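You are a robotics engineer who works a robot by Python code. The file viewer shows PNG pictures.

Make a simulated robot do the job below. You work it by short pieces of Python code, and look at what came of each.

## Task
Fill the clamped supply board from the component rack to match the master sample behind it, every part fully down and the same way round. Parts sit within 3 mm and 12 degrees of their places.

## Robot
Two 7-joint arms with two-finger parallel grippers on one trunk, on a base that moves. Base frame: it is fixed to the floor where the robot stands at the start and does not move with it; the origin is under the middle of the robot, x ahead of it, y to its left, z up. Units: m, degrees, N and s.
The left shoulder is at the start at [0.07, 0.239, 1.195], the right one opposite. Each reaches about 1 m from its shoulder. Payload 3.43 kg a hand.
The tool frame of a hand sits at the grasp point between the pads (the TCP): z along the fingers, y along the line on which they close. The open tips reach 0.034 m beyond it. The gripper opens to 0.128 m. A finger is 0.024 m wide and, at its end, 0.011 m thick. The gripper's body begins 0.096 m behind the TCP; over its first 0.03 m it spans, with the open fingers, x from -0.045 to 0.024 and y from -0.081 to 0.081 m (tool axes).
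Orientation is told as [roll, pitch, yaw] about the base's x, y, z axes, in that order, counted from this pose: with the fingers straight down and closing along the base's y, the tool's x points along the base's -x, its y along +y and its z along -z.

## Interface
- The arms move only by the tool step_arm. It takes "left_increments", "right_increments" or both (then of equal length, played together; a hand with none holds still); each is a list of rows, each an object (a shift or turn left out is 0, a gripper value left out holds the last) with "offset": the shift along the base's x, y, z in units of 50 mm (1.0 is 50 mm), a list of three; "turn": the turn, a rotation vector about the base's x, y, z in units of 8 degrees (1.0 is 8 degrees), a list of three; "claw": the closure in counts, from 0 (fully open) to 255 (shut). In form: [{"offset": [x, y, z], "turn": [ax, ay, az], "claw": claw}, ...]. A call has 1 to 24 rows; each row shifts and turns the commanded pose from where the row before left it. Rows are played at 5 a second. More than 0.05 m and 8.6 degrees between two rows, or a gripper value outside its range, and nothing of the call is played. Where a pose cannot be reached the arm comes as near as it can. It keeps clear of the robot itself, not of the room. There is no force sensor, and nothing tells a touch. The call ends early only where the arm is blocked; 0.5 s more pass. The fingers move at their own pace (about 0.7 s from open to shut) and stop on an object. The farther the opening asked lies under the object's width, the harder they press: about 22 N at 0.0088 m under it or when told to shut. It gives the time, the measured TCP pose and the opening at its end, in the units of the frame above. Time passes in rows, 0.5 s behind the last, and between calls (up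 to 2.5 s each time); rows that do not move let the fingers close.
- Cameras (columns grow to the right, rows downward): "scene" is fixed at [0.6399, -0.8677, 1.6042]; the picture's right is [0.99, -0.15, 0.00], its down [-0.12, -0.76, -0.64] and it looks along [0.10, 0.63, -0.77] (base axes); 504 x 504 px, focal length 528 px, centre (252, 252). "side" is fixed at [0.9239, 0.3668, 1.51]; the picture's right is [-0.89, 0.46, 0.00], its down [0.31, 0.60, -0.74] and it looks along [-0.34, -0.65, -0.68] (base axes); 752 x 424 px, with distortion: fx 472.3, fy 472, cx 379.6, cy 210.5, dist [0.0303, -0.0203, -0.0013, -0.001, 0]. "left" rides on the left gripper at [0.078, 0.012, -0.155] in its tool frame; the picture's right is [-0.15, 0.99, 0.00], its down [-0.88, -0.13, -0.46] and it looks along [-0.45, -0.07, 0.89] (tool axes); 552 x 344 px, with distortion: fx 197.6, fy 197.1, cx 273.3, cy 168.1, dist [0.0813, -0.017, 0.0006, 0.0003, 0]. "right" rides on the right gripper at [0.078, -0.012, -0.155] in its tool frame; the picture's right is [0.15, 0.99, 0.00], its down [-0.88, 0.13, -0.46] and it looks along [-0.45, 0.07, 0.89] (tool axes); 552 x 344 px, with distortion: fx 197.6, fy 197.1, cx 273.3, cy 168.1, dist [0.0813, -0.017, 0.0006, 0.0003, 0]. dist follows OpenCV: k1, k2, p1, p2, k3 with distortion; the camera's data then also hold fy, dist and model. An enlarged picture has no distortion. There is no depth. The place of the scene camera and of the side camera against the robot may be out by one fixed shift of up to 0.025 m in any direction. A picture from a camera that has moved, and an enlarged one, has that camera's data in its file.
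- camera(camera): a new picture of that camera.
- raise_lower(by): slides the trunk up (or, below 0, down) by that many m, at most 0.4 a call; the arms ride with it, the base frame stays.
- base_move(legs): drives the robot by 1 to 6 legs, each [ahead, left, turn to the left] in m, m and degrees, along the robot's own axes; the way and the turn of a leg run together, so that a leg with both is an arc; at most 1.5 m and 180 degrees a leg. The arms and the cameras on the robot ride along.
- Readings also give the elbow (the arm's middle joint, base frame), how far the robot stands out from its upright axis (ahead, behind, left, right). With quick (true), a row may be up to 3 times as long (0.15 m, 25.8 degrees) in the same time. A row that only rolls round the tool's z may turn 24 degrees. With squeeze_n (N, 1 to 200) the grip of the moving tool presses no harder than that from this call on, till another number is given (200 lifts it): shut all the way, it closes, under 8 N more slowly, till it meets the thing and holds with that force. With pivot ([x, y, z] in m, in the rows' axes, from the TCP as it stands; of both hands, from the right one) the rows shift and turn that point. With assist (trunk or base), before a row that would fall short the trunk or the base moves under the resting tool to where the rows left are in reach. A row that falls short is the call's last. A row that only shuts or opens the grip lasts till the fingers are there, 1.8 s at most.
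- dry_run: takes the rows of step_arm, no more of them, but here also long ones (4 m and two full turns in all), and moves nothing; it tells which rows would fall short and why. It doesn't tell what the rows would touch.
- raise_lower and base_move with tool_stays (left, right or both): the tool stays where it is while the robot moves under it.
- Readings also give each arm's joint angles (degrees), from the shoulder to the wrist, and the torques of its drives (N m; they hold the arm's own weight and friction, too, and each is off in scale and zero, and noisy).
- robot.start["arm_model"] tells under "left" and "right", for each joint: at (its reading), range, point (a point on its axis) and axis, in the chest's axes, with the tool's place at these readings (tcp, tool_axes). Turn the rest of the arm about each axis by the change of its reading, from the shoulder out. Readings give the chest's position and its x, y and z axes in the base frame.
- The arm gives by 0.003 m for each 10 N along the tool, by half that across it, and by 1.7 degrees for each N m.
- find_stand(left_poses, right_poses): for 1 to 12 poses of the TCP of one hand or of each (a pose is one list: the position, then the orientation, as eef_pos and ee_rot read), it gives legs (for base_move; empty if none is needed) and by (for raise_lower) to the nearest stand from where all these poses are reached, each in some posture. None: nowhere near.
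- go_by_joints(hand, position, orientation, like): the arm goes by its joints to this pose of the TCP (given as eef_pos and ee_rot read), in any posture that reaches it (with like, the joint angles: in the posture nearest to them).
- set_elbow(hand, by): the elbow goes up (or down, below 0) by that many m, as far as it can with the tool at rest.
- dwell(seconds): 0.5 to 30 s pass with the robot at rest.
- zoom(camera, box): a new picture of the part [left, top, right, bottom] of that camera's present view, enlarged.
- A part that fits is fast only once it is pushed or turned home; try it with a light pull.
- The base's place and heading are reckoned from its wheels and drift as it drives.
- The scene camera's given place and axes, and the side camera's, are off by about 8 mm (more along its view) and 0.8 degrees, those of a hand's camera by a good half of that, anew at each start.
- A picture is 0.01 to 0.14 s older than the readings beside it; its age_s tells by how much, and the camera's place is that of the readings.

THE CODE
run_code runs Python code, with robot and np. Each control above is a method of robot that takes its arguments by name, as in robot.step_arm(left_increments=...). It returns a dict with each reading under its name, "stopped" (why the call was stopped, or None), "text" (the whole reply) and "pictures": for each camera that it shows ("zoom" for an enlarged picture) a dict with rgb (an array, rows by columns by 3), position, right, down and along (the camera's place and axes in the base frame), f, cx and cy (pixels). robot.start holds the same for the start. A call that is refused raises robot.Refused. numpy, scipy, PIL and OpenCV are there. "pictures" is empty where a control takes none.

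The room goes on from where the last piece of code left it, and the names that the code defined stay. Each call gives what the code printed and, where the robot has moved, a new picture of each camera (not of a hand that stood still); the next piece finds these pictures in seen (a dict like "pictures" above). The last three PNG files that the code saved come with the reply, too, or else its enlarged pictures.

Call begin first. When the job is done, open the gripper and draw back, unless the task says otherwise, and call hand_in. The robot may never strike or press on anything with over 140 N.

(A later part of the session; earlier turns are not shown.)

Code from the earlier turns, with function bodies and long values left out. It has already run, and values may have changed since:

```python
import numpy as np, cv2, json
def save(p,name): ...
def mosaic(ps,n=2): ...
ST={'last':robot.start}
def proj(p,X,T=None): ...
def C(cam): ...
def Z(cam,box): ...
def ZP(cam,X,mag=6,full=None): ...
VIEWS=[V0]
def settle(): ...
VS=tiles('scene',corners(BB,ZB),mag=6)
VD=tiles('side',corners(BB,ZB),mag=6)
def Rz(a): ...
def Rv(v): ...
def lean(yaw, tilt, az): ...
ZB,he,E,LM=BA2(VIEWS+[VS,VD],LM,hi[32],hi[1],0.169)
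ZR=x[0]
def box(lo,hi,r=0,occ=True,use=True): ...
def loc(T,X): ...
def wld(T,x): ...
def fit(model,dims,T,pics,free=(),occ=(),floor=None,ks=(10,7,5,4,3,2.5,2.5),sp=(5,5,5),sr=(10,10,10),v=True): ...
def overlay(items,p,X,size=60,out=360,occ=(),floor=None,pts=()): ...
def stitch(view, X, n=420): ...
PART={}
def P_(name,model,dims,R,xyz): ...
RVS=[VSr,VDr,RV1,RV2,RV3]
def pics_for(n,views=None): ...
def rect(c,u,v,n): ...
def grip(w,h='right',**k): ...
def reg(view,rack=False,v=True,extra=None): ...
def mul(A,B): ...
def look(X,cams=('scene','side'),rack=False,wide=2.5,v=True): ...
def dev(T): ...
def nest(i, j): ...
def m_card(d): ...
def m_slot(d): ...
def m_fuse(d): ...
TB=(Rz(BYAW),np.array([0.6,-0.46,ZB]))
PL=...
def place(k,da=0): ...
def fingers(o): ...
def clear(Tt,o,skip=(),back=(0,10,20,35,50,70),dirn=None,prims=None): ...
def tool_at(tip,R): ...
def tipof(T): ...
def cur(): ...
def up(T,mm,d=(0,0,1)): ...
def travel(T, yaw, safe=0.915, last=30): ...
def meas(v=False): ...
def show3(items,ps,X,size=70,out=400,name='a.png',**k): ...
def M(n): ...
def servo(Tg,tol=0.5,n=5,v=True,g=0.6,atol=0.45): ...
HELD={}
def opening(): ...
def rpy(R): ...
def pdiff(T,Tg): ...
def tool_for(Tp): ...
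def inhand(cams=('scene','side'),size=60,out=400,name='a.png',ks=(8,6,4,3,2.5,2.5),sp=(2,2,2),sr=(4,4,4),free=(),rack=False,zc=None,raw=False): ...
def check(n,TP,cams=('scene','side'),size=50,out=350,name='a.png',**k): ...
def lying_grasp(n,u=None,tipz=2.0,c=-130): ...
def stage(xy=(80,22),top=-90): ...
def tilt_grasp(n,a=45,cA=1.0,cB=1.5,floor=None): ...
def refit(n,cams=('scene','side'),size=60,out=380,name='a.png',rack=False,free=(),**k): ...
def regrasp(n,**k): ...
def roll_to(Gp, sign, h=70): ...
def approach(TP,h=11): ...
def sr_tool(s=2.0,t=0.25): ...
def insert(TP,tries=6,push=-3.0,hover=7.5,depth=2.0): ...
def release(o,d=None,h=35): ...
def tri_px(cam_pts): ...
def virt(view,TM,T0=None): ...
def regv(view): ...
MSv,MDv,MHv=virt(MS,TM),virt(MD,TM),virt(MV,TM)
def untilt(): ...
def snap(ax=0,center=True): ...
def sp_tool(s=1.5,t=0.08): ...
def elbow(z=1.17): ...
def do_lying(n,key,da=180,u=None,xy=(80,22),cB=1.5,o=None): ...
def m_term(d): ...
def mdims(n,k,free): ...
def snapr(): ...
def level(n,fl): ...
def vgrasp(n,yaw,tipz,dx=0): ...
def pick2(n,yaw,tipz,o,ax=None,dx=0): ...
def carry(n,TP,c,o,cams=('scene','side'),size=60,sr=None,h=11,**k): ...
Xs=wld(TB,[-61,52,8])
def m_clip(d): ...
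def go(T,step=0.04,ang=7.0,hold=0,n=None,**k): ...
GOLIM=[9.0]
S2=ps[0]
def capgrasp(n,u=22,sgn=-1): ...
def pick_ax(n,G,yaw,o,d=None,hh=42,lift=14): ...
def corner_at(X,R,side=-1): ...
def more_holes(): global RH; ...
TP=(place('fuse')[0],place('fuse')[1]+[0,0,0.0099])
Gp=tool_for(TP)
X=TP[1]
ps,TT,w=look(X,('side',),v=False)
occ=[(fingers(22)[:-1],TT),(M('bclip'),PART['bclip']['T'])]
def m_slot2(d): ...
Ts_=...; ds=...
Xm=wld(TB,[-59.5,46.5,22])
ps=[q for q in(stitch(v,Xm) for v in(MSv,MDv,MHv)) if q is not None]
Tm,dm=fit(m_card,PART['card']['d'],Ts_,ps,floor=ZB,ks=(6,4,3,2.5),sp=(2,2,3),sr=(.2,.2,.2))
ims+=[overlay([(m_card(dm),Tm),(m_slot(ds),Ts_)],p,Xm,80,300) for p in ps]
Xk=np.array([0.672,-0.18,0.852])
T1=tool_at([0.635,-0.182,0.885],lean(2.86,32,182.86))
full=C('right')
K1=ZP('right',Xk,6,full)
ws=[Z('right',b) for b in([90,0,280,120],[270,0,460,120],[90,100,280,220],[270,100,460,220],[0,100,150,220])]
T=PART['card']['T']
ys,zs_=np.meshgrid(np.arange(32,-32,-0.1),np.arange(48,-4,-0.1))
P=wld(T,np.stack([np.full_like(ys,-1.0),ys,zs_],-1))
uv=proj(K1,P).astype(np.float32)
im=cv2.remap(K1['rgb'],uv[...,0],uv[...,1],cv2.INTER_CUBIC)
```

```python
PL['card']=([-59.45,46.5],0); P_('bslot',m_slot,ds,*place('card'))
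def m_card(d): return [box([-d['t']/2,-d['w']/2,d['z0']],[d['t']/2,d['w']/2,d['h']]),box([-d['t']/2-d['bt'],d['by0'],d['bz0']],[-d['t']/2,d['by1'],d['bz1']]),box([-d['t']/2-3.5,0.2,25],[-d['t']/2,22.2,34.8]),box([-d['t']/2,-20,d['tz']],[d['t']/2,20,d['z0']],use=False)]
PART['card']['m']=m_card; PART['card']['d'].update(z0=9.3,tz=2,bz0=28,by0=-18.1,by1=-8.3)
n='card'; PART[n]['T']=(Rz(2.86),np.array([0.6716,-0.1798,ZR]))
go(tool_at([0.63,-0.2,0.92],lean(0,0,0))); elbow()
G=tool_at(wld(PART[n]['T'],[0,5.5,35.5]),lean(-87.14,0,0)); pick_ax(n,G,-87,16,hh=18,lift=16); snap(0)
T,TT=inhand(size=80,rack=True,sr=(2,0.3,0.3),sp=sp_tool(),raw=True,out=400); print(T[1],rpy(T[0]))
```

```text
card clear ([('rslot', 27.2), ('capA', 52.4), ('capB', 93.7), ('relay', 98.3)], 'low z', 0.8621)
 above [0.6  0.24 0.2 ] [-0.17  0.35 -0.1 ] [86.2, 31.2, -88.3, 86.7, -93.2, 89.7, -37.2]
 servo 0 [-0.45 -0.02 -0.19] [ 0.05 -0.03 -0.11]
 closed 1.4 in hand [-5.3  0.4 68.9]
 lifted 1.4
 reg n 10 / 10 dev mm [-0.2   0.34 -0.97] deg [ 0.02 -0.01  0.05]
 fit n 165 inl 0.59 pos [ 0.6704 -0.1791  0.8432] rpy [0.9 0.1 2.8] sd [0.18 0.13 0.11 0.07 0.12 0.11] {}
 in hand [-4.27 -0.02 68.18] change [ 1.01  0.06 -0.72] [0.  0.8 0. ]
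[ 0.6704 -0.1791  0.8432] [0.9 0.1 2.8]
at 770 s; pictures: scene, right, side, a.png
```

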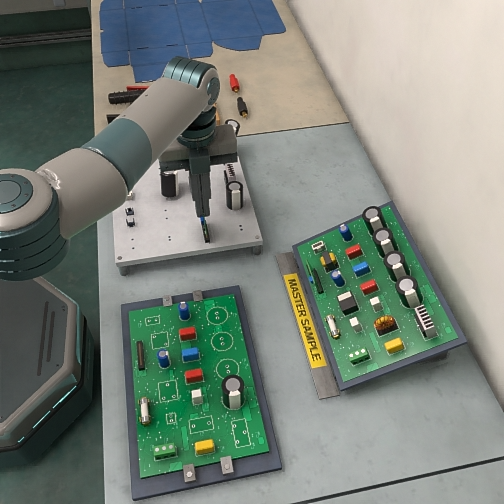

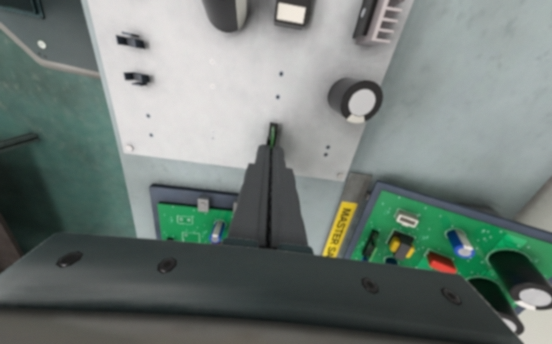

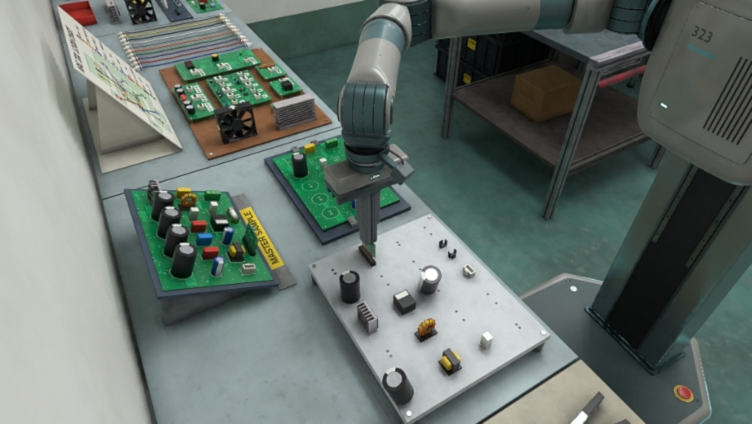

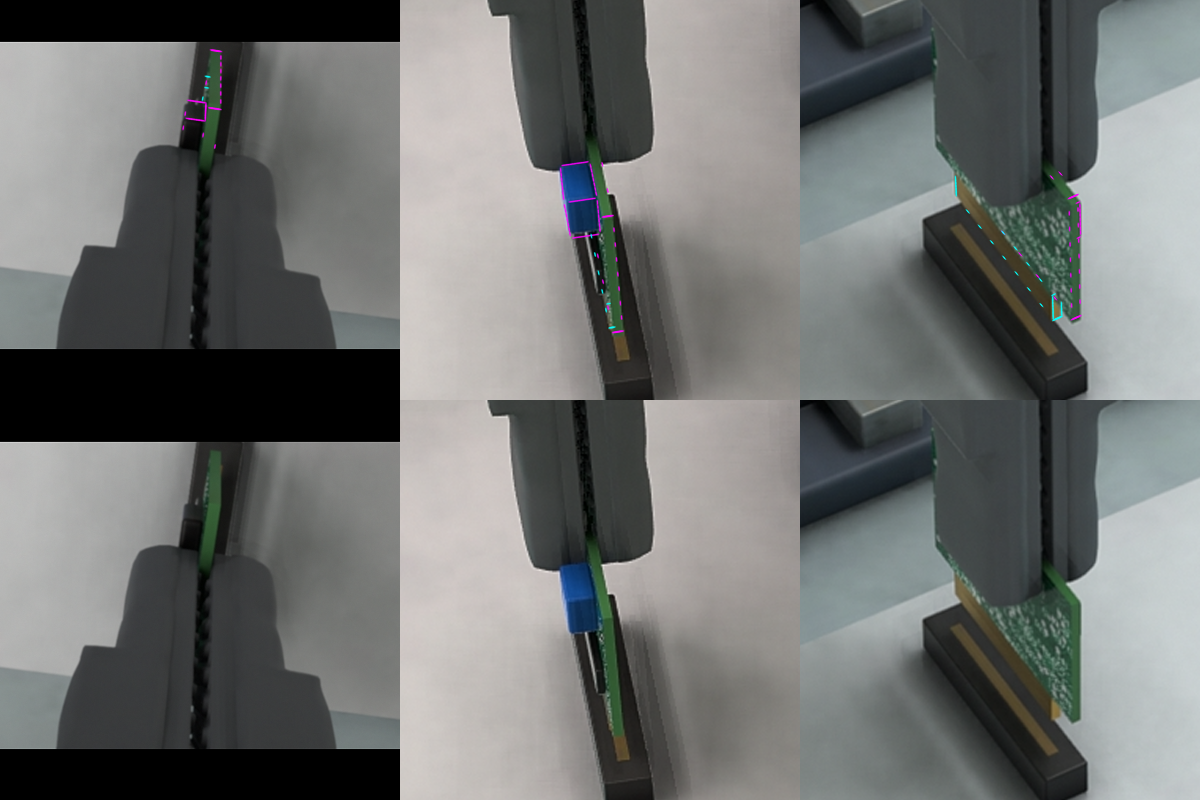

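```python
TP=place('card'); carry(n,TP,-90,14,size=80,h=13,name='b.png')
Gp=tool_for(TP); go(up(Gp,9.5),step=0.002,hold=2); servo(up(Gp,9.5),tol=0.25,n=7)
for dz in(5.5,3.5,1.5,0):
    r=go(up(Gp,dz),step=0.001,hold=2); TT=meas(); e,a=pdiff(mul(TT,HELD['T']),TP); print(dz,e,a,r['right_joint torques'][:4])
    if e[2]>dz+2: break
T,TT=inhand(size=80,sr=(2,0.3,0.3),sp=sp_tool(),out=400); print(pdiff(T,TP))
```

```text
place yaw -87 ([('smallB', 15.2), ('bslot', 25.3), ('redA', 53.7), ('blueF', 53.9)], 'low z', 0.8349)
 reg n 39 / 39 dev mm [ 0.44  0.88 -0.73] deg [ 0.07 -0.05  0.06]
 fit n 155 inl 0.65 pos [ 0.5377 -0.4159  0.8145] rpy [ 1.  -0.   2.7] sd [0.15 0.12 0.11 0.06 0.1  0.09] {}
 in hand [-3.76 -0.01 67.48] change [ 0.51  0.   -0.7 ] [-0.1  1.   0.1]
(array([-0.54,  0.63, 13.95]), array([ 0.97, -0.04, -0.18]))
 servo 6 [-0.16 -0.26  0.03] [ 0.05 -0.11  0.15]
5.5 [ 0.12 -0.08  6.82] [-0.07 -0.13  0.16] [17.65, 4.74, 5.6, 2.06]
3.5 [ 0.14 -0.04  6.22] [-0.1  -0.17  0.15] [16.96, 4.68, 4.75, 1.84]
 reg n 35 / 36 dev mm [1.29 0.33 0.41] deg [ 0.05 -0.05 -0.02]
 fit n 156 inl 0.60 pos [ 0.5384 -0.4164  0.8069] rpy [ 0.3 -0.2  2.9] sd [0.16 0.13 0.12 0.07 0.11 0.1 ] {}
 in hand [-3.63  0.   67.32] change [ 0.13  0.01 -0.16] [0.  0.4 0.1]
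(array([0.13, 0.13, 6.38]), array([ 0.27, -0.17,  0.09]))
at 785 s; pictures: scene, right, side, b.png, a.png
```

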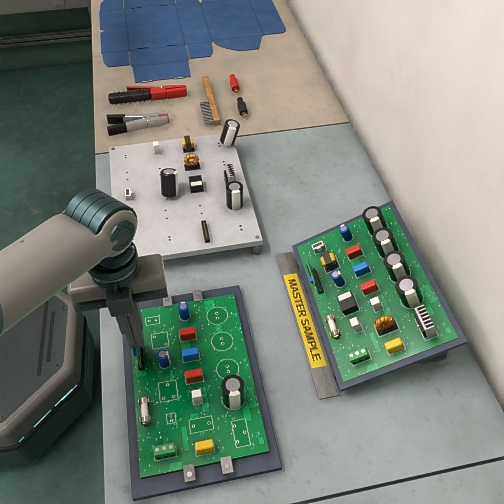

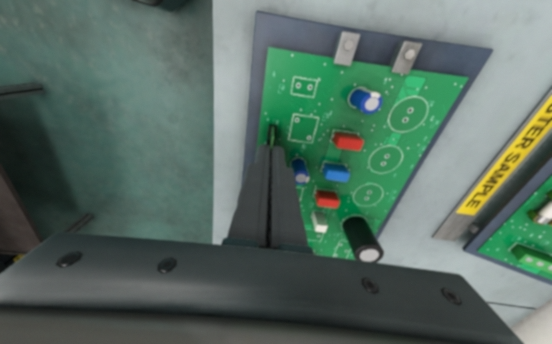

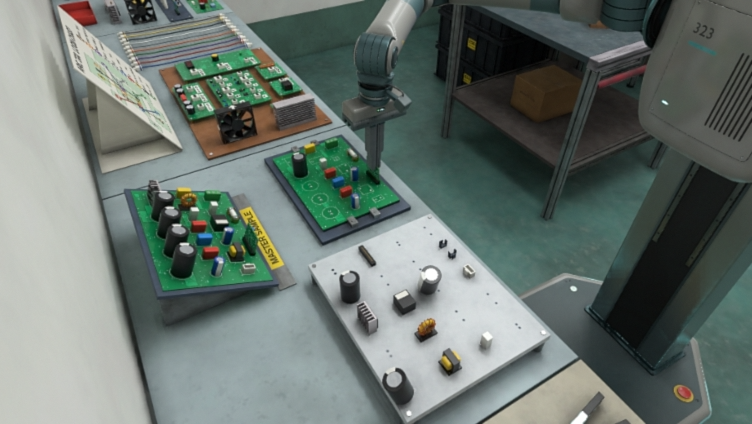

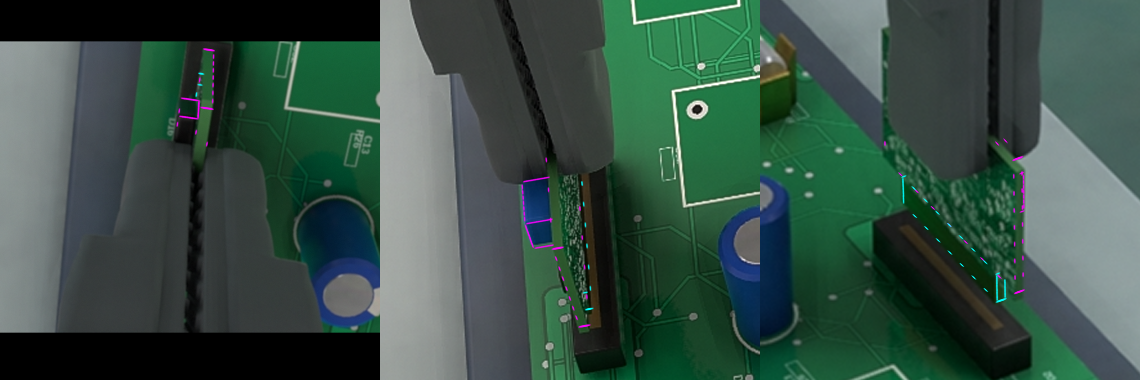

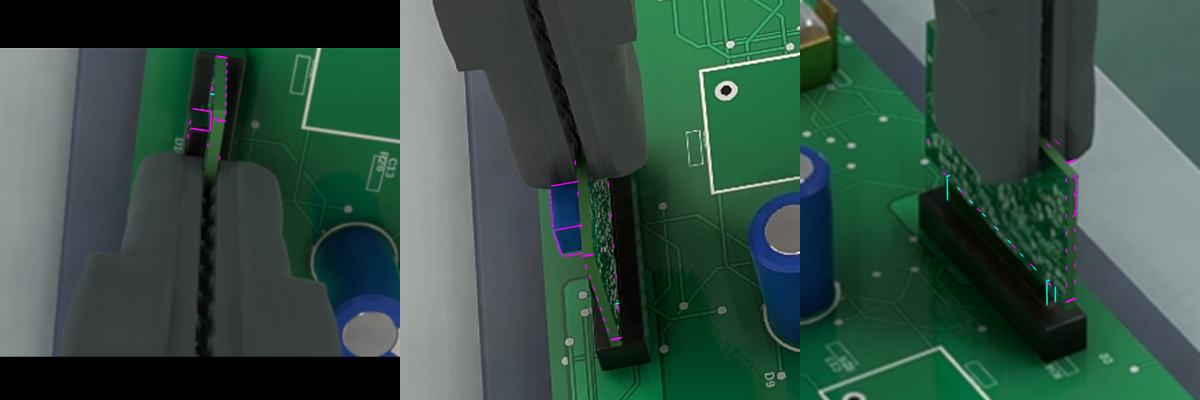

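```python
GOLIM[0]=16; Gp=tool_for(TP)
for dz in(1.5,-0.5,-2.5):
    r=go(up(Gp,dz),step=0.001,hold=2); TT=meas(); e,a=pdiff(mul(TT,HELD['T']),TP); print(dz,e,a,opening(),r['right_joint torques'][:4])
T,TT=inhand(size=80,sr=(3,0.3,0.3),sp=sp_tool(3),out=400,ks=(10,8,6,4,3,2.5)); print(pdiff(T,TP))
```

```text
1.5 [0.26 0.18 5.58] [-0.49 -0.12  0.07] 1.4 [15.95, 4.72, 3.86, 1.96]
 !off [-0.1  1.3  6.3] [-0.6 -0.1  0.2] [77.9, 64.7, -87.3, 110.0, -100.1, 86.1, -47.4]
-0.5 [0.44 0.38 5.27] [-0.52 -0.17  0.11] 1.4 [13.7, 5.0, 2.38, 0.88]
 !off [1.5 1.7 7. ] [-0.7 -0.1  0.2] [77.8, 64.5, -87.3, 109.9, -100.2, 86.0, -47.3]
-2.5 [0.79 1.16 4.52] [-0.58 -0.1   0.11] 1.4 [13.0, 4.87, 1.64, 0.46]
 reg n 35 / 37 dev mm [-0.07 -0.72 -0.72] deg [ 0.06 -0.04 -0.01]
 fit n 156 inl 0.46 pos [ 0.5391 -0.4159  0.8051] rpy [-1.5 -0.1  2.8] sd [0.2  0.13 0.13 0.07 0.14 0.11] {}
 in hand [-4.24 -0.03 67.35] change [-0.61 -0.03  0.03] [ 0.1 -0.9  0.2]
(array([0.78, 0.56, 4.52]), array([-1.51, -0.07, -0.08]))
at 788 s; pictures: scene, side, a.png
```

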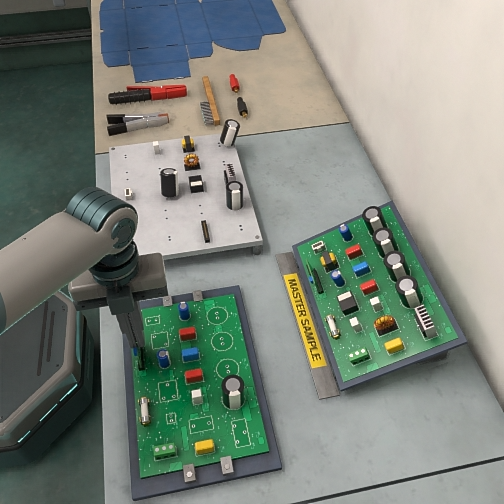

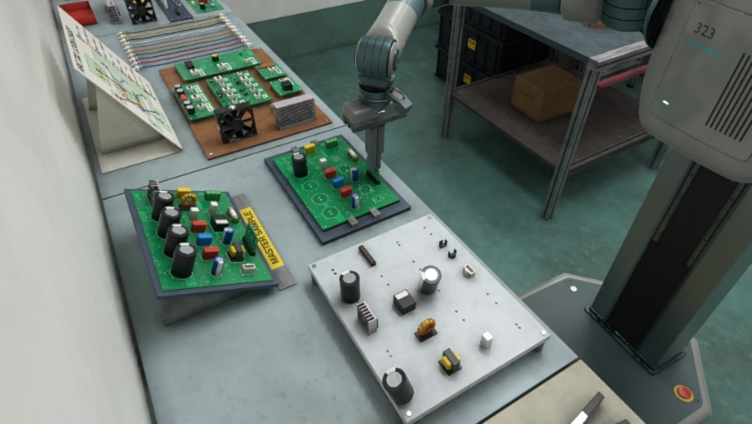

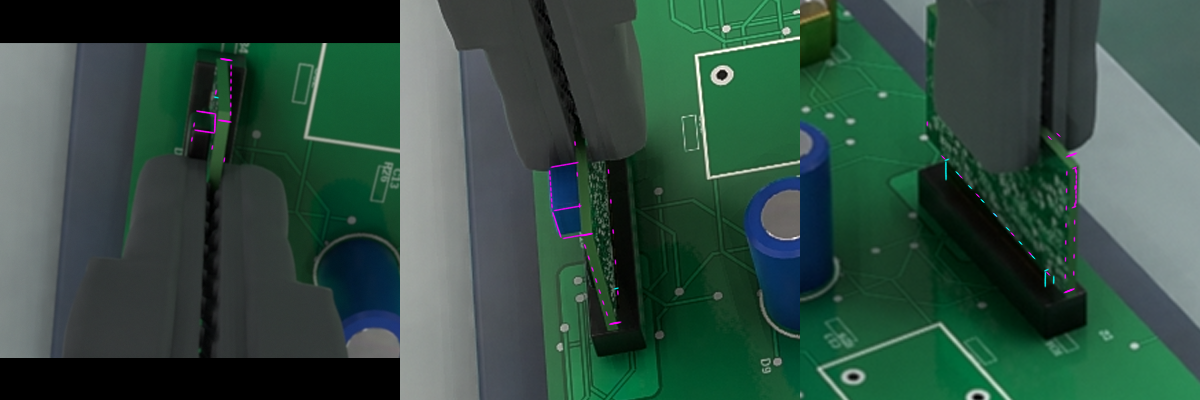

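```python
Gp=tool_for(TP) if False else (Gp[0],Gp[1]); lat=np.array([-0.8,-0.8,0.])
for dz in(-2.5,-4,-5.5,-7):
    r=go((Gp[0],Gp[1]+(TB[0]@lat+[0,0,dz])/1000),step=0.001,hold=2); TT=meas(); e,a=pdiff(mul(TT,HELD['T']),TP); print(dz,e,a,opening(),r['right_joint torques'][:4])
    if e[2]<0.8 or np.abs(e[:2]).max()>1.8: break
    lat[:2]-=0.6*e[:2]
T,TT=inhand(size=80,sr=(3,2,0.3),sp=sp_tool(3,1),out=400,ks=(10,8,6,4,3,2.5)); print(pdiff(T,TP))
```

```text
!off [1.8 1.8 4.9] [-0.2 -0.2  0.3] [77.6, 64.7, -87.3, 109.7, -100.0, 85.6, -47.6]
-2.5 [0.51 0.79 2.35] [-1.01 -0.06 -0.07] 1.4 [14.36, 6.6, 3.07, 1.14]
 !off [1.6 1.9 6.2] [ 0.3 -0.3  0.3] [77.4, 64.9, -87.2, 109.8, -99.9, 85.2, -47.8]
-4 [0.2  0.77 2.06] [-0.83 -0.17 -0.07] 1.4 [12.81, 6.08, 1.67, 0.41]
 !off [1.1 3.2 7.8] [ 0.3 -0.3  0.3] [77.4, 64.9, -87.1, 109.7, -99.9, 85.2, -47.9]
-5.5 [0.29 0.65 1.89] [-0.77 -0.19 -0.09] 1.4 [11.84, 6.65, 0.63, 0.1]
 !off [2.2 2.8 8.8] [ 0.2 -0.2 -0. ] [77.3, 64.9, -87.1, 109.6, -100.0, 85.2, -47.9]
-7 [0.29 0.01 1.32] [-0.73 -0.24 -0.1 ] 1.4 [11.15, 5.38, 0.7, 0.39]
 reg n 32 / 34 dev mm [-0.25  0.06  0.02] deg [-0.01 -0.    0.05]
 fit n 155 inl 0.66 pos [ 0.5383 -0.4156  0.8022] rpy [0.4 0.2 2.8] sd [0.15 0.28 0.11 0.16 0.11 0.09] {}
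 in hand [-3.41 -0.29 67.07] change [ 0.84 -0.27 -0.28] [ 0.4  1.1 -0.1]
(array([0.05, 0.88, 1.58]), array([ 0.36,  0.18, -0.02]))
at 792 s; pictures: scene, right, side, a.png
```

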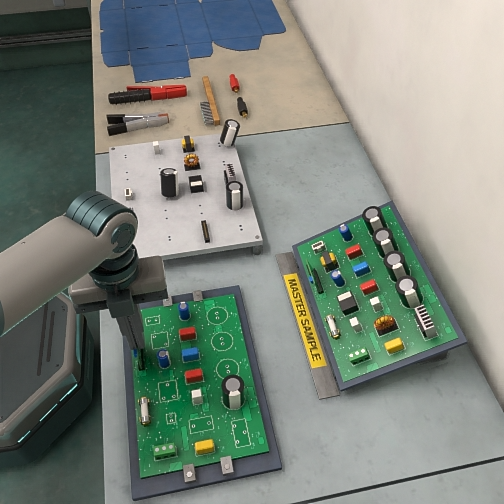

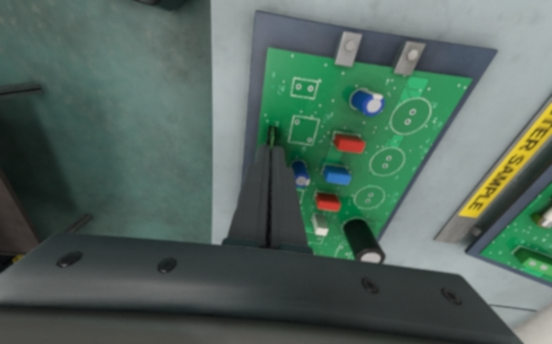

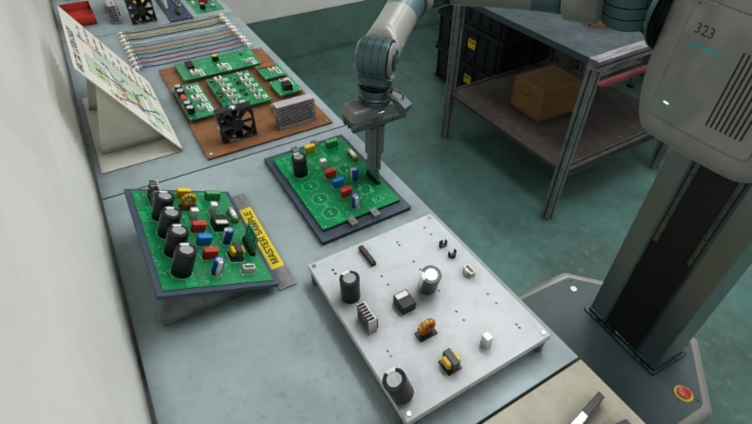

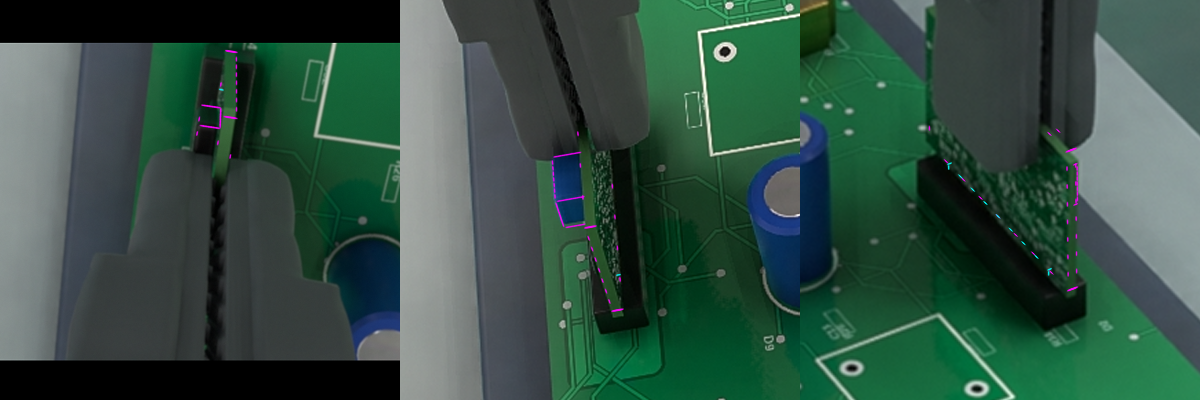

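```python
for dz in(-8.5,-10,-11.5):
    r=go((Gp[0],Gp[1]+(TB[0]@lat+[0,0,dz])/1000),step=0.001,hold=2); TT=meas(); e,a=pdiff(mul(TT,HELD['T']),TP); print(dz,e,a,opening(),r['right_joint torques'][:4])
    if e[2]<-0.8 or np.abs(e[:2]).max()>2: break
    lat[:2]-=0.4*e[:2]
go((Gp[0],Gp[1]+(TB[0]@lat*0.3+[0,0,-1.5])/1000),step=0.002,hold=2); GOLIM[0]=9
release(12,h=30); go(up(cur(),20)); grip(0.05)
PART['card']['T']=TP; check('card',TP,size=80,out=400,sp=(1,1,2),sr=(2,2,1))
```

```text
!off [ 2.4  2.6 10.2] [ 0.2 -0.2 -0. ] [77.3, 64.9, -87.1, 109.5, -99.9, 85.1, -48.1]
-8.5 [0.05 0.83 1.41] [ 0.43  0.18 -0.01] 1.4 [9.93, 5.9, -0.32, -0.03]
 !off [ 2.4  2.8 11.6] [ 0.2 -0.2  0.1] [77.2, 64.9, -87.1, 109.4, -99.9, 85.0, -48.2]
-10 [0.04 0.77 1.25] [ 0.45  0.18 -0.03] 1.4 [8.79, 5.27, -0.95, 0.06]
 !off [ 2.2  3.1 13. ] [ 0.2 -0.3  0.1] [77.2, 65.0, -87.1, 109.4, -99.9, 85.0, -48.2]
-11.5 [-0.08  0.73  1.17] [ 0.48  0.12 -0.04] 1.4 [7.93, 4.69, -1.73, 0.11]
 check card [ 0.63 -0.05 -0.4 ] [ 0.7  -1.19 -0.09]
at 800 s; pictures: scene, right, side, a.png
```

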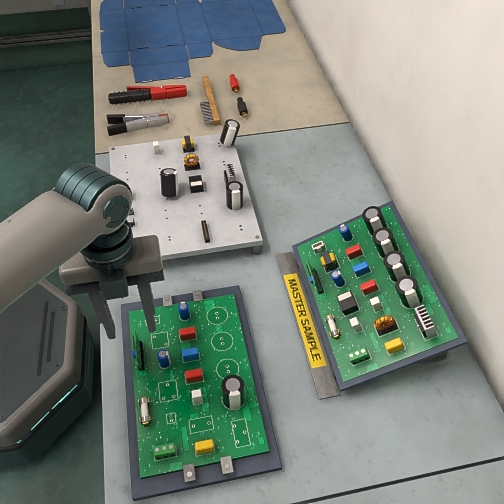

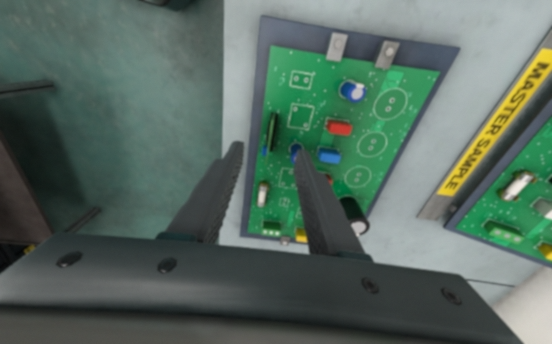

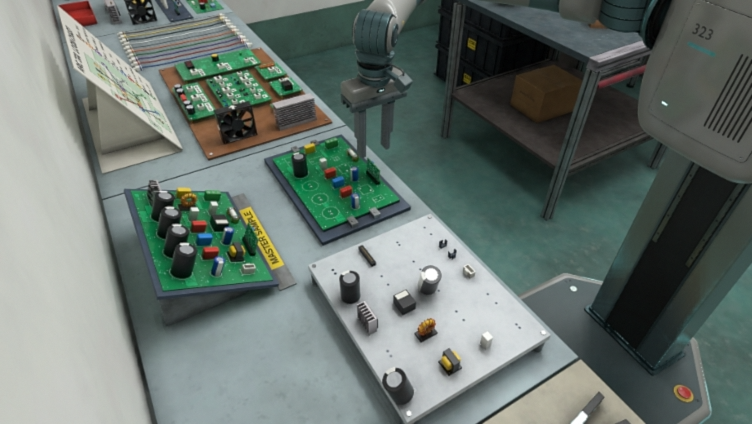

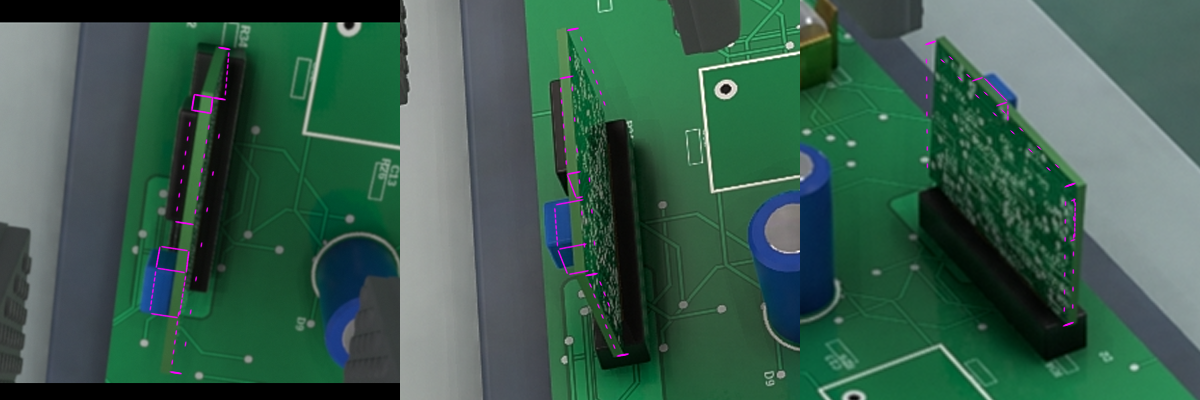

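```python
n='card'; X=wld(TP,[0,0,24]); ps,TT,w=look(X,v=False); occ=[(fingers(opening())[:-1],TT),(M('bslot'),PART['bslot']['T'])]
go(tool_at(wld(TP,[-25,0,75]),lean(-40,10,180))); go(tool_at(wld(TP,[-30,0,62]),lean(2.86,28,182.86))); ST['yaw']=0; settle(); p2,TT2,w=look(X,(),v=False); ps+=p2
for a,z in((-3,0),(-4.5,0),(-4,1.2)):
    T0=(TP[0]@Rv([0,a,0]),wld(TP,[0.4,0,z])); T,_=fit(m_card,PART[n]['d'],T0,ps,occ=occ,floor=ZB,ks=(6,4,3,2.5,2.5),sp=(1,1,2),sr=(2,2,1)); print(a,z,*pdiff(T,TP))
PART[n]['T']=T
show3([(M(n),T)],ps,X,80,380,occ=occ)
def front(p,T):
    ys,zs_=np.meshgrid(np.arange(32,-32,-0.1),np.arange(48,-4,-0.1)); P=wld(T,np.stack([np.full_like(ys,-1.0),ys,zs_],-1)); uv=proj(p,P).astype(np.float32); return cv2.remap(p['rgb'],uv[...,0],uv[...,1],cv2.INTER_CUBIC)
save(mosaic([front(ps[-1],T),front(K1,(Rz(2.86)@Rv([0,-2,0]),np.array([0.6719,-0.1799,ZR])))]),'b.png')
```

```text
fit n 452 inl 0.70 pos [ 0.5382 -0.4172  0.8007] rpy [-1.  -3.1  3. ] sd [0.13 0.21 0.1  0.14 0.08 0.05] {}
-3 0 [-0.18 -0.64  0.13] [-1.   -3.09  0.09]
 fit n 452 inl 0.70 pos [ 0.5382 -0.4172  0.8007] rpy [-1.  -3.1  3. ] sd [0.13 0.22 0.1  0.14 0.08 0.05] {}
-4.5 0 [-0.15 -0.65  0.13] [-1.01 -3.13  0.09]
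 fit n 451 inl 0.69 pos [ 0.5382 -0.4172  0.8007] rpy [-1.  -3.2  3. ] sd [0.13 0.22 0.1  0.14 0.08 0.05] {}
-4 1.2 [-0.13 -0.64  0.14] [-1.01 -3.16  0.09]
at 804 s; pictures: scene, right, side, a.png, b.png
```

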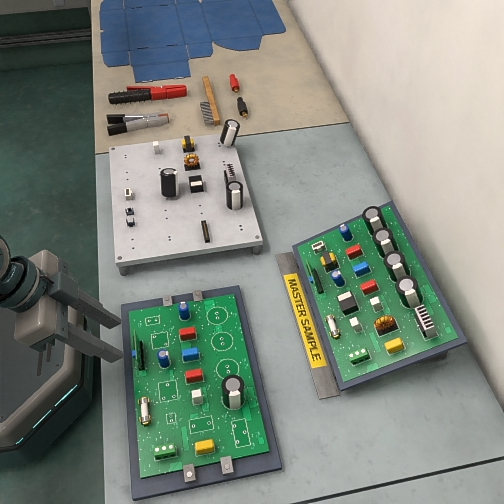

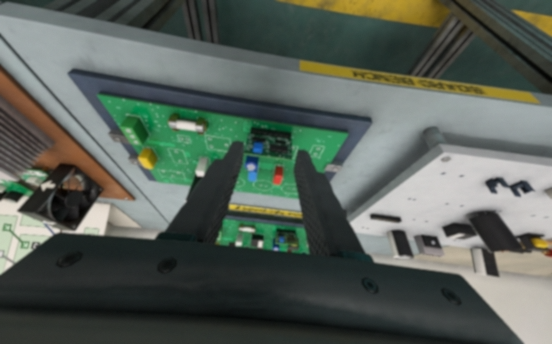

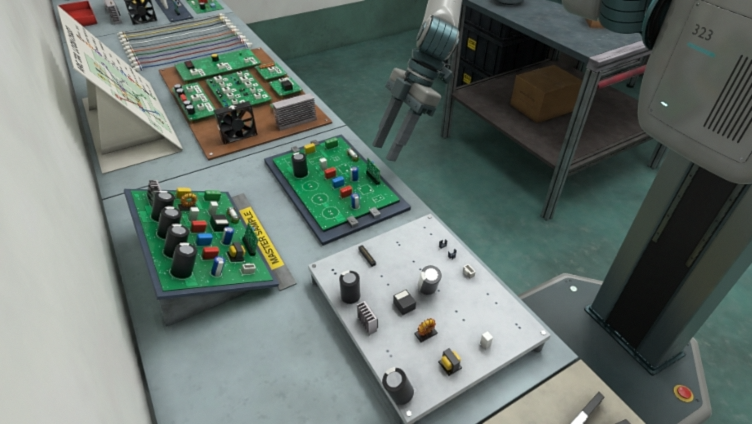

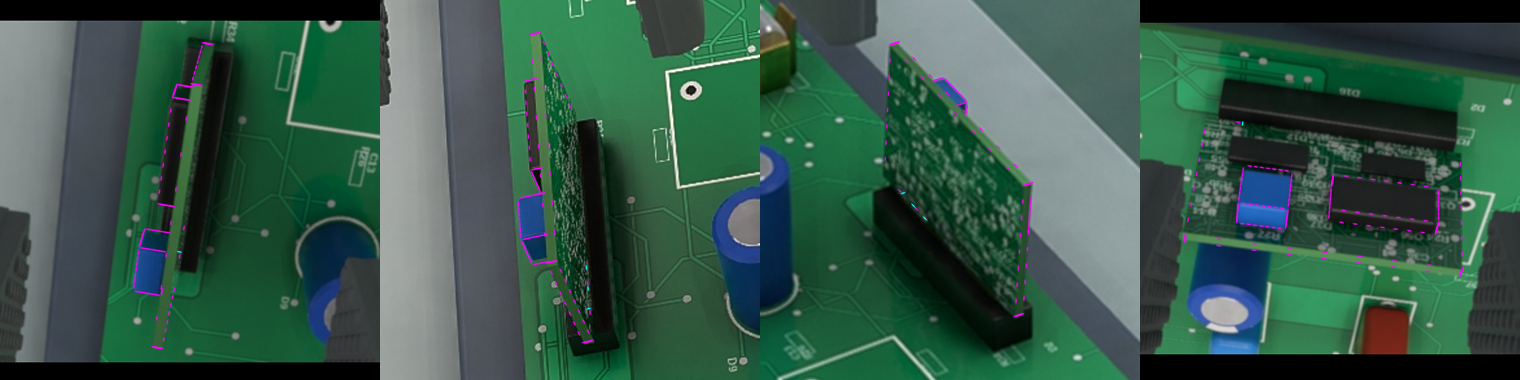

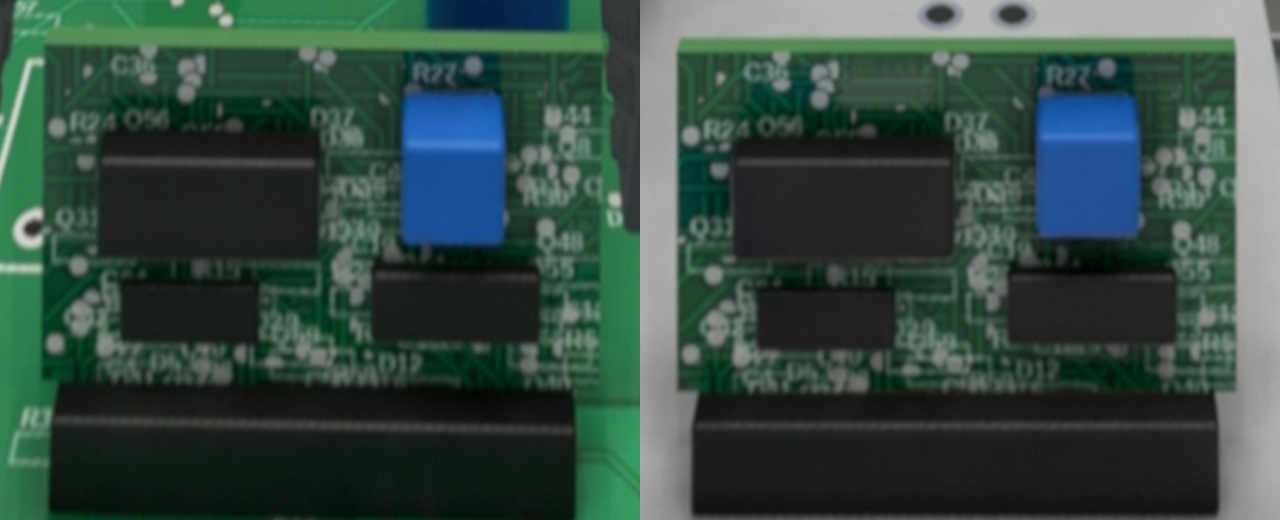

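```python
go(tool_at(wld(TP,[-10,0,100]),lean(0,0,0))); elbow()
def upright(n):
    R,p=PART[n]['T']; PART[n]['T']=(Rz(rpy(R)[2]),np.r_[p[:2],ZR])
PART['header']['T']=(Rz(-87.0),nest(0,2)+[0.0001,0.0003,0])
for k in('relay','trafo','toroid','header','whiteS','sink','capA'): upright(k)
PART['relay']['d'].update(h=20.1)
def finish(n,TP,o,size=60,h=45,sr=(1,1,2),push=-3.0):
    e,a=pdiff(PART[n]['T'],TP); assert np.abs(a).max()<4 and np.abs(e[:2]).max()<3,(e,a)
    ok=insert(TP,tries=5,push=push); assert ok
    release(o,h=h); check(n,TP,size=size,out=300,name='c.png',sr=sr); go(up(cur(),max(5,(0.90-tipof(cur())[2])*1000))); elbow()
n='relay'; pick2(n,3.0,8,40,ax=0); TP=place('relay'); carry(n,TP,-180,39,size=65)
```

```text
relay clear ([('toroid', 23.4), ('capB', 25.7), ('capA', 44.9), ('sink', 49.0)], 'low z', 0.8346)
 above [-0.97  1.66  0.62] [-0.23 -0.16 -0.06] [84.6, 17.6, -91.0, 81.9, -95.2, 86.7, -118.4]
 servo 3 [ 0.19 -0.39  0.22] [-0.36 -0.03 -0.06]
 closed 31.4 in hand [ 0.1  0.4 41.9]
 lifted 31.4
 place yaw -177 ([('smallB', 10.9), ('bclip', 18.4), ('redB', 19.7), ('fuse', 20.4)], 'low z', 0.8089)
 reg n 45 / 46 dev mm [0.45 0.09 0.57] deg [-0.01 -0.07  0.01]
 fit n 106 inl 0.72 pos [ 0.5816 -0.4834  0.8122] rpy [-1.   0.  92.7] sd [0.18 0.35 0.17 0.14 0.05 0.22] {}
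 in hand [ 0.68 -0.06 41.6 ] change [ 0.54  0.02 -0.28] [-0.1  0.9  0. ]
(array([ 1.91,  1.06, 11.62]), array([-0.01, -0.98, -0.16]))
at 832 s; pictures: scene, right, side, a.png
```

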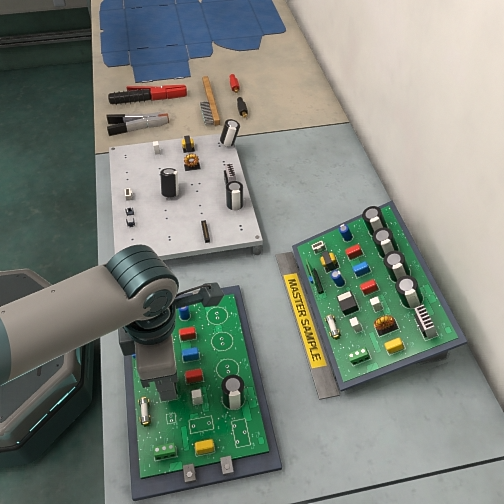

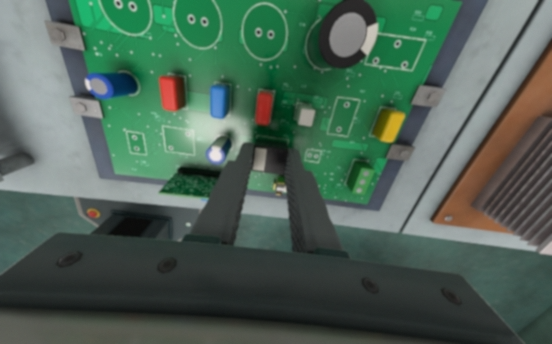

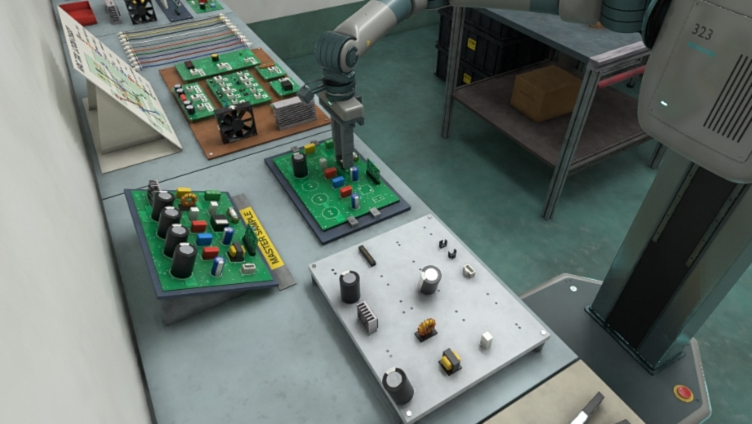

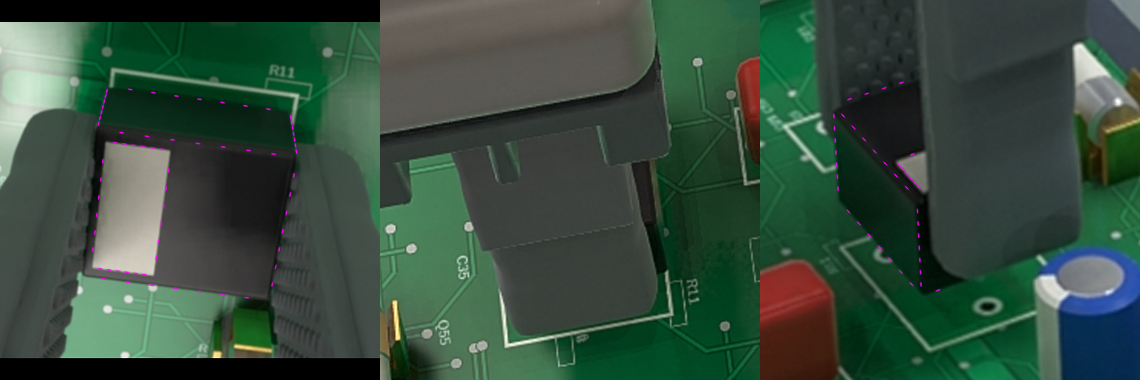

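```python
finish(n,TP,39,size=65)
n='whiteS'; yw=rpy(PART[n]['T'][0])[2]-180; pick2(n,yw,11,20,ax=1); TP=place('white2'); carry(n,TP,-90,19,size=50)
```

```text
servo 4 [-0.32  0.8  -0.16] [-0.07  0.12 -0.16]
 at depth 2.0 -> [-0.03  0.23  2.5 ] [-0.07  0.14 -0.18]
 push 0 [-0.01  0.29  0.48] [-0.08  0.06 -0.19]
 push -3.0 [0.05 0.32 0.31] [-0.1  -0.15 -0.21]
 push 0 [0.1  0.27 0.37] [-0.1   0.06 -0.18]
 check relay [0.17 0.4  0.09] [ 0.31 -0.87 -0.23]
whiteS clear ([('trafo', 36.2), ('toroid', 54.4), ('capB', 99.2), ('capD', 111.2)], 'low z', 0.8376)
 above [-0.17  2.01 -0.58] [-0.21  0.17 -0.18] [83.4, 5.6, -89.2, 85.8, -96.7, 89.8, -12.6]
 servo 1 [-0.3  -0.48  0.26] [ 0.16  0.1  -0.18]
 closed 11.0 in hand [ 0.3 -0.  44.4]
 lifted 11.0
 place yaw -87 ([('bclip', 10.1), ('fuse', 12.1), ('whiteL', 16.7), ('relay', 18.9)], 'low z', 0.8114)
 reg n 50 / 50 dev mm [-0.07  0.    0.14] deg [ 0.1   0.01 -0.05]
 fit n 74 inl 0.70 pos [ 0.5814 -0.53    0.8124] rpy [-0.2  0.1 92.7] sd [0.25 0.19 0.24 0.07 0.08 0.1 ] {}
 in hand [ 0.31 -0.12 43.9 ] change [ 0.03 -0.04 -0.48] [-0.2 -0.1 -0. ]
(array([-0.59,  0.52, 11.8 ]), array([-0.08, -0.19, -0.16]))
at 869 s; pictures: scene, right, side, c.png, a.png
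```

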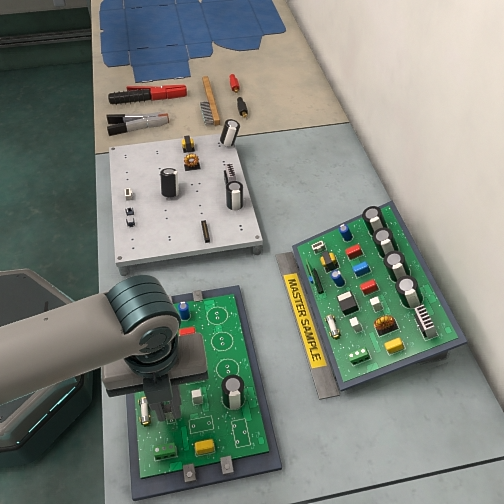

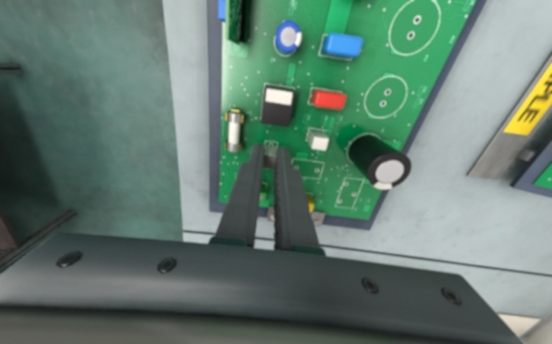

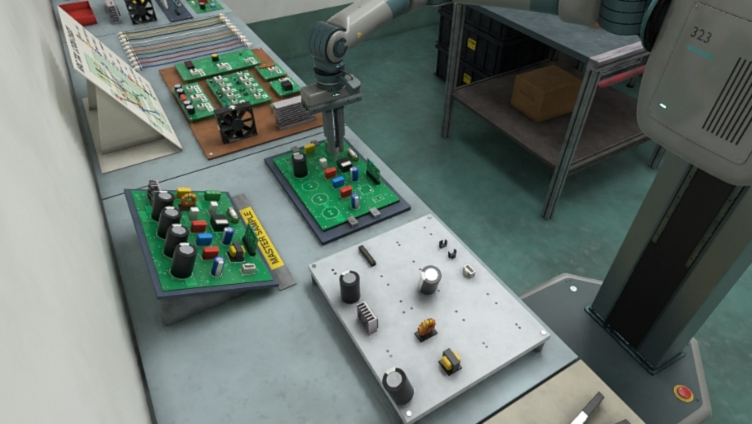

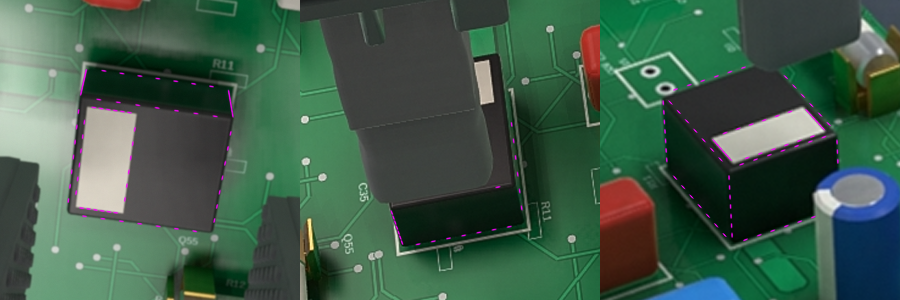

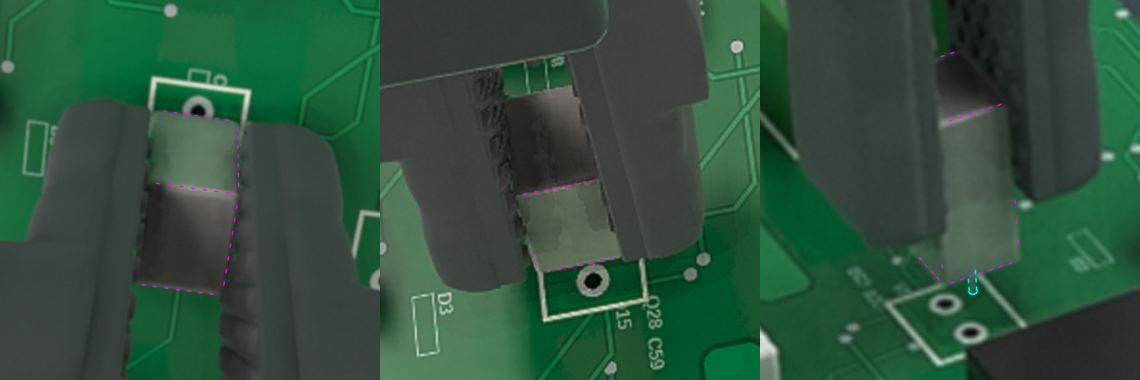

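```python
finish(n,TP,19,size=50)
mdims('trafo','trafo','a b t ca cb h ya yb y0 y1'.split())
n='trafo'; ps=pics_for(n,RVS[:4]); PART[n]['T'],_=fit(PART[n]['m'],PART[n]['d'],PART[n]['T'],ps,floor=ZR,ks=(4,3,2.5),sp=(1,1,.05),sr=(.05,.05,1))
pick2(n,rpy(PART[n]['T'][0])[2]-180,10,36,ax=1); TP=place('trafo'); carry(n,TP,-180,35,size=65)
```

```text
servo 4 [ 0.5  -0.67  0.44] [-0.02 -0.06  0.14]
 at depth 2.0 -> [-0.25 -0.34  2.21] [-0.03 -0.07  0.15]
 push 0 [ 0.27 -0.35  0.56] [ 0.01 -0.09  0.16]
 push -3.0 [ 0.3  -0.34  0.54] [-0.04 -0.15  0.12]
 push 0 [ 0.26 -0.33  0.56] [ 0.01 -0.07  0.16]
 check whiteS [-0.27  0.03 -0.05] [ 0.63 -0.17  0.07]
 fit n 374 inl 0.85 pos [ 0.571  -0.3897  0.8006] rpy [-0.  -0.   2.9] sd [0.05 0.05 0.05 0.03 0.04 0.02] {'a': 25.43, 'b': 27.15, 't': 3.45, 'ca': 12.19, 'cb': 27.28, 'h': 25.57, 'ya': 25.47, 'yb': 19.14, 'y0': 3.5, 'y1': 22.02}
 fit n 356 inl 0.76 pos [0.6587 0.08   0.8266] rpy [ 0.  -0.   2.3] sd [0.05 0.05 0.2  0.04 0.04 0.04] {}
trafo clear ([('toroid', 25.7), ('capD', 61.4), ('capB', 84.2), ('sink', 91.5)], 'low z', 0.8366)
 above [ 1.09 -1.3   1.06] [-0.18  0.34 -0.2 ] [84.0, 1.8, -88.8, 68.9, -95.9, 88.9, 65.0]
 servo 3 [ 0.35 -0.32  0.34] [ 0.08 -0.06 -0.18]
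 closed 26.700000000000003 in hand [-0.3 -0.3 43.7]
 lifted 26.700000000000003
 place yaw -177 ([('smallB', 7.1), ('bslot', 17.5), ('card', 21.9), ('blueF', 24.7)], 'low z', 0.8107)
 reg n 35 / 37 dev mm [ 0.61 -0.74  0.97] deg [-0.04 -0.06 -0.05]
 fit n 129 inl 0.72 pos [ 0.571  -0.3893  0.8104] rpy [0.2 0.  2.5] sd [0.22 0.36 0.2  0.09 0.05 0.23] {}
 in hand [-0.52 -0.05 44.02] change [-0.25  0.03  0.34] [-0.   0.1  0.1]
(array([-0.01,  0.55,  9.83]), array([ 0.2 ,  0.  , -0.36]))
at 906 s; pictures: scene, right, side, c.png, a.png
```

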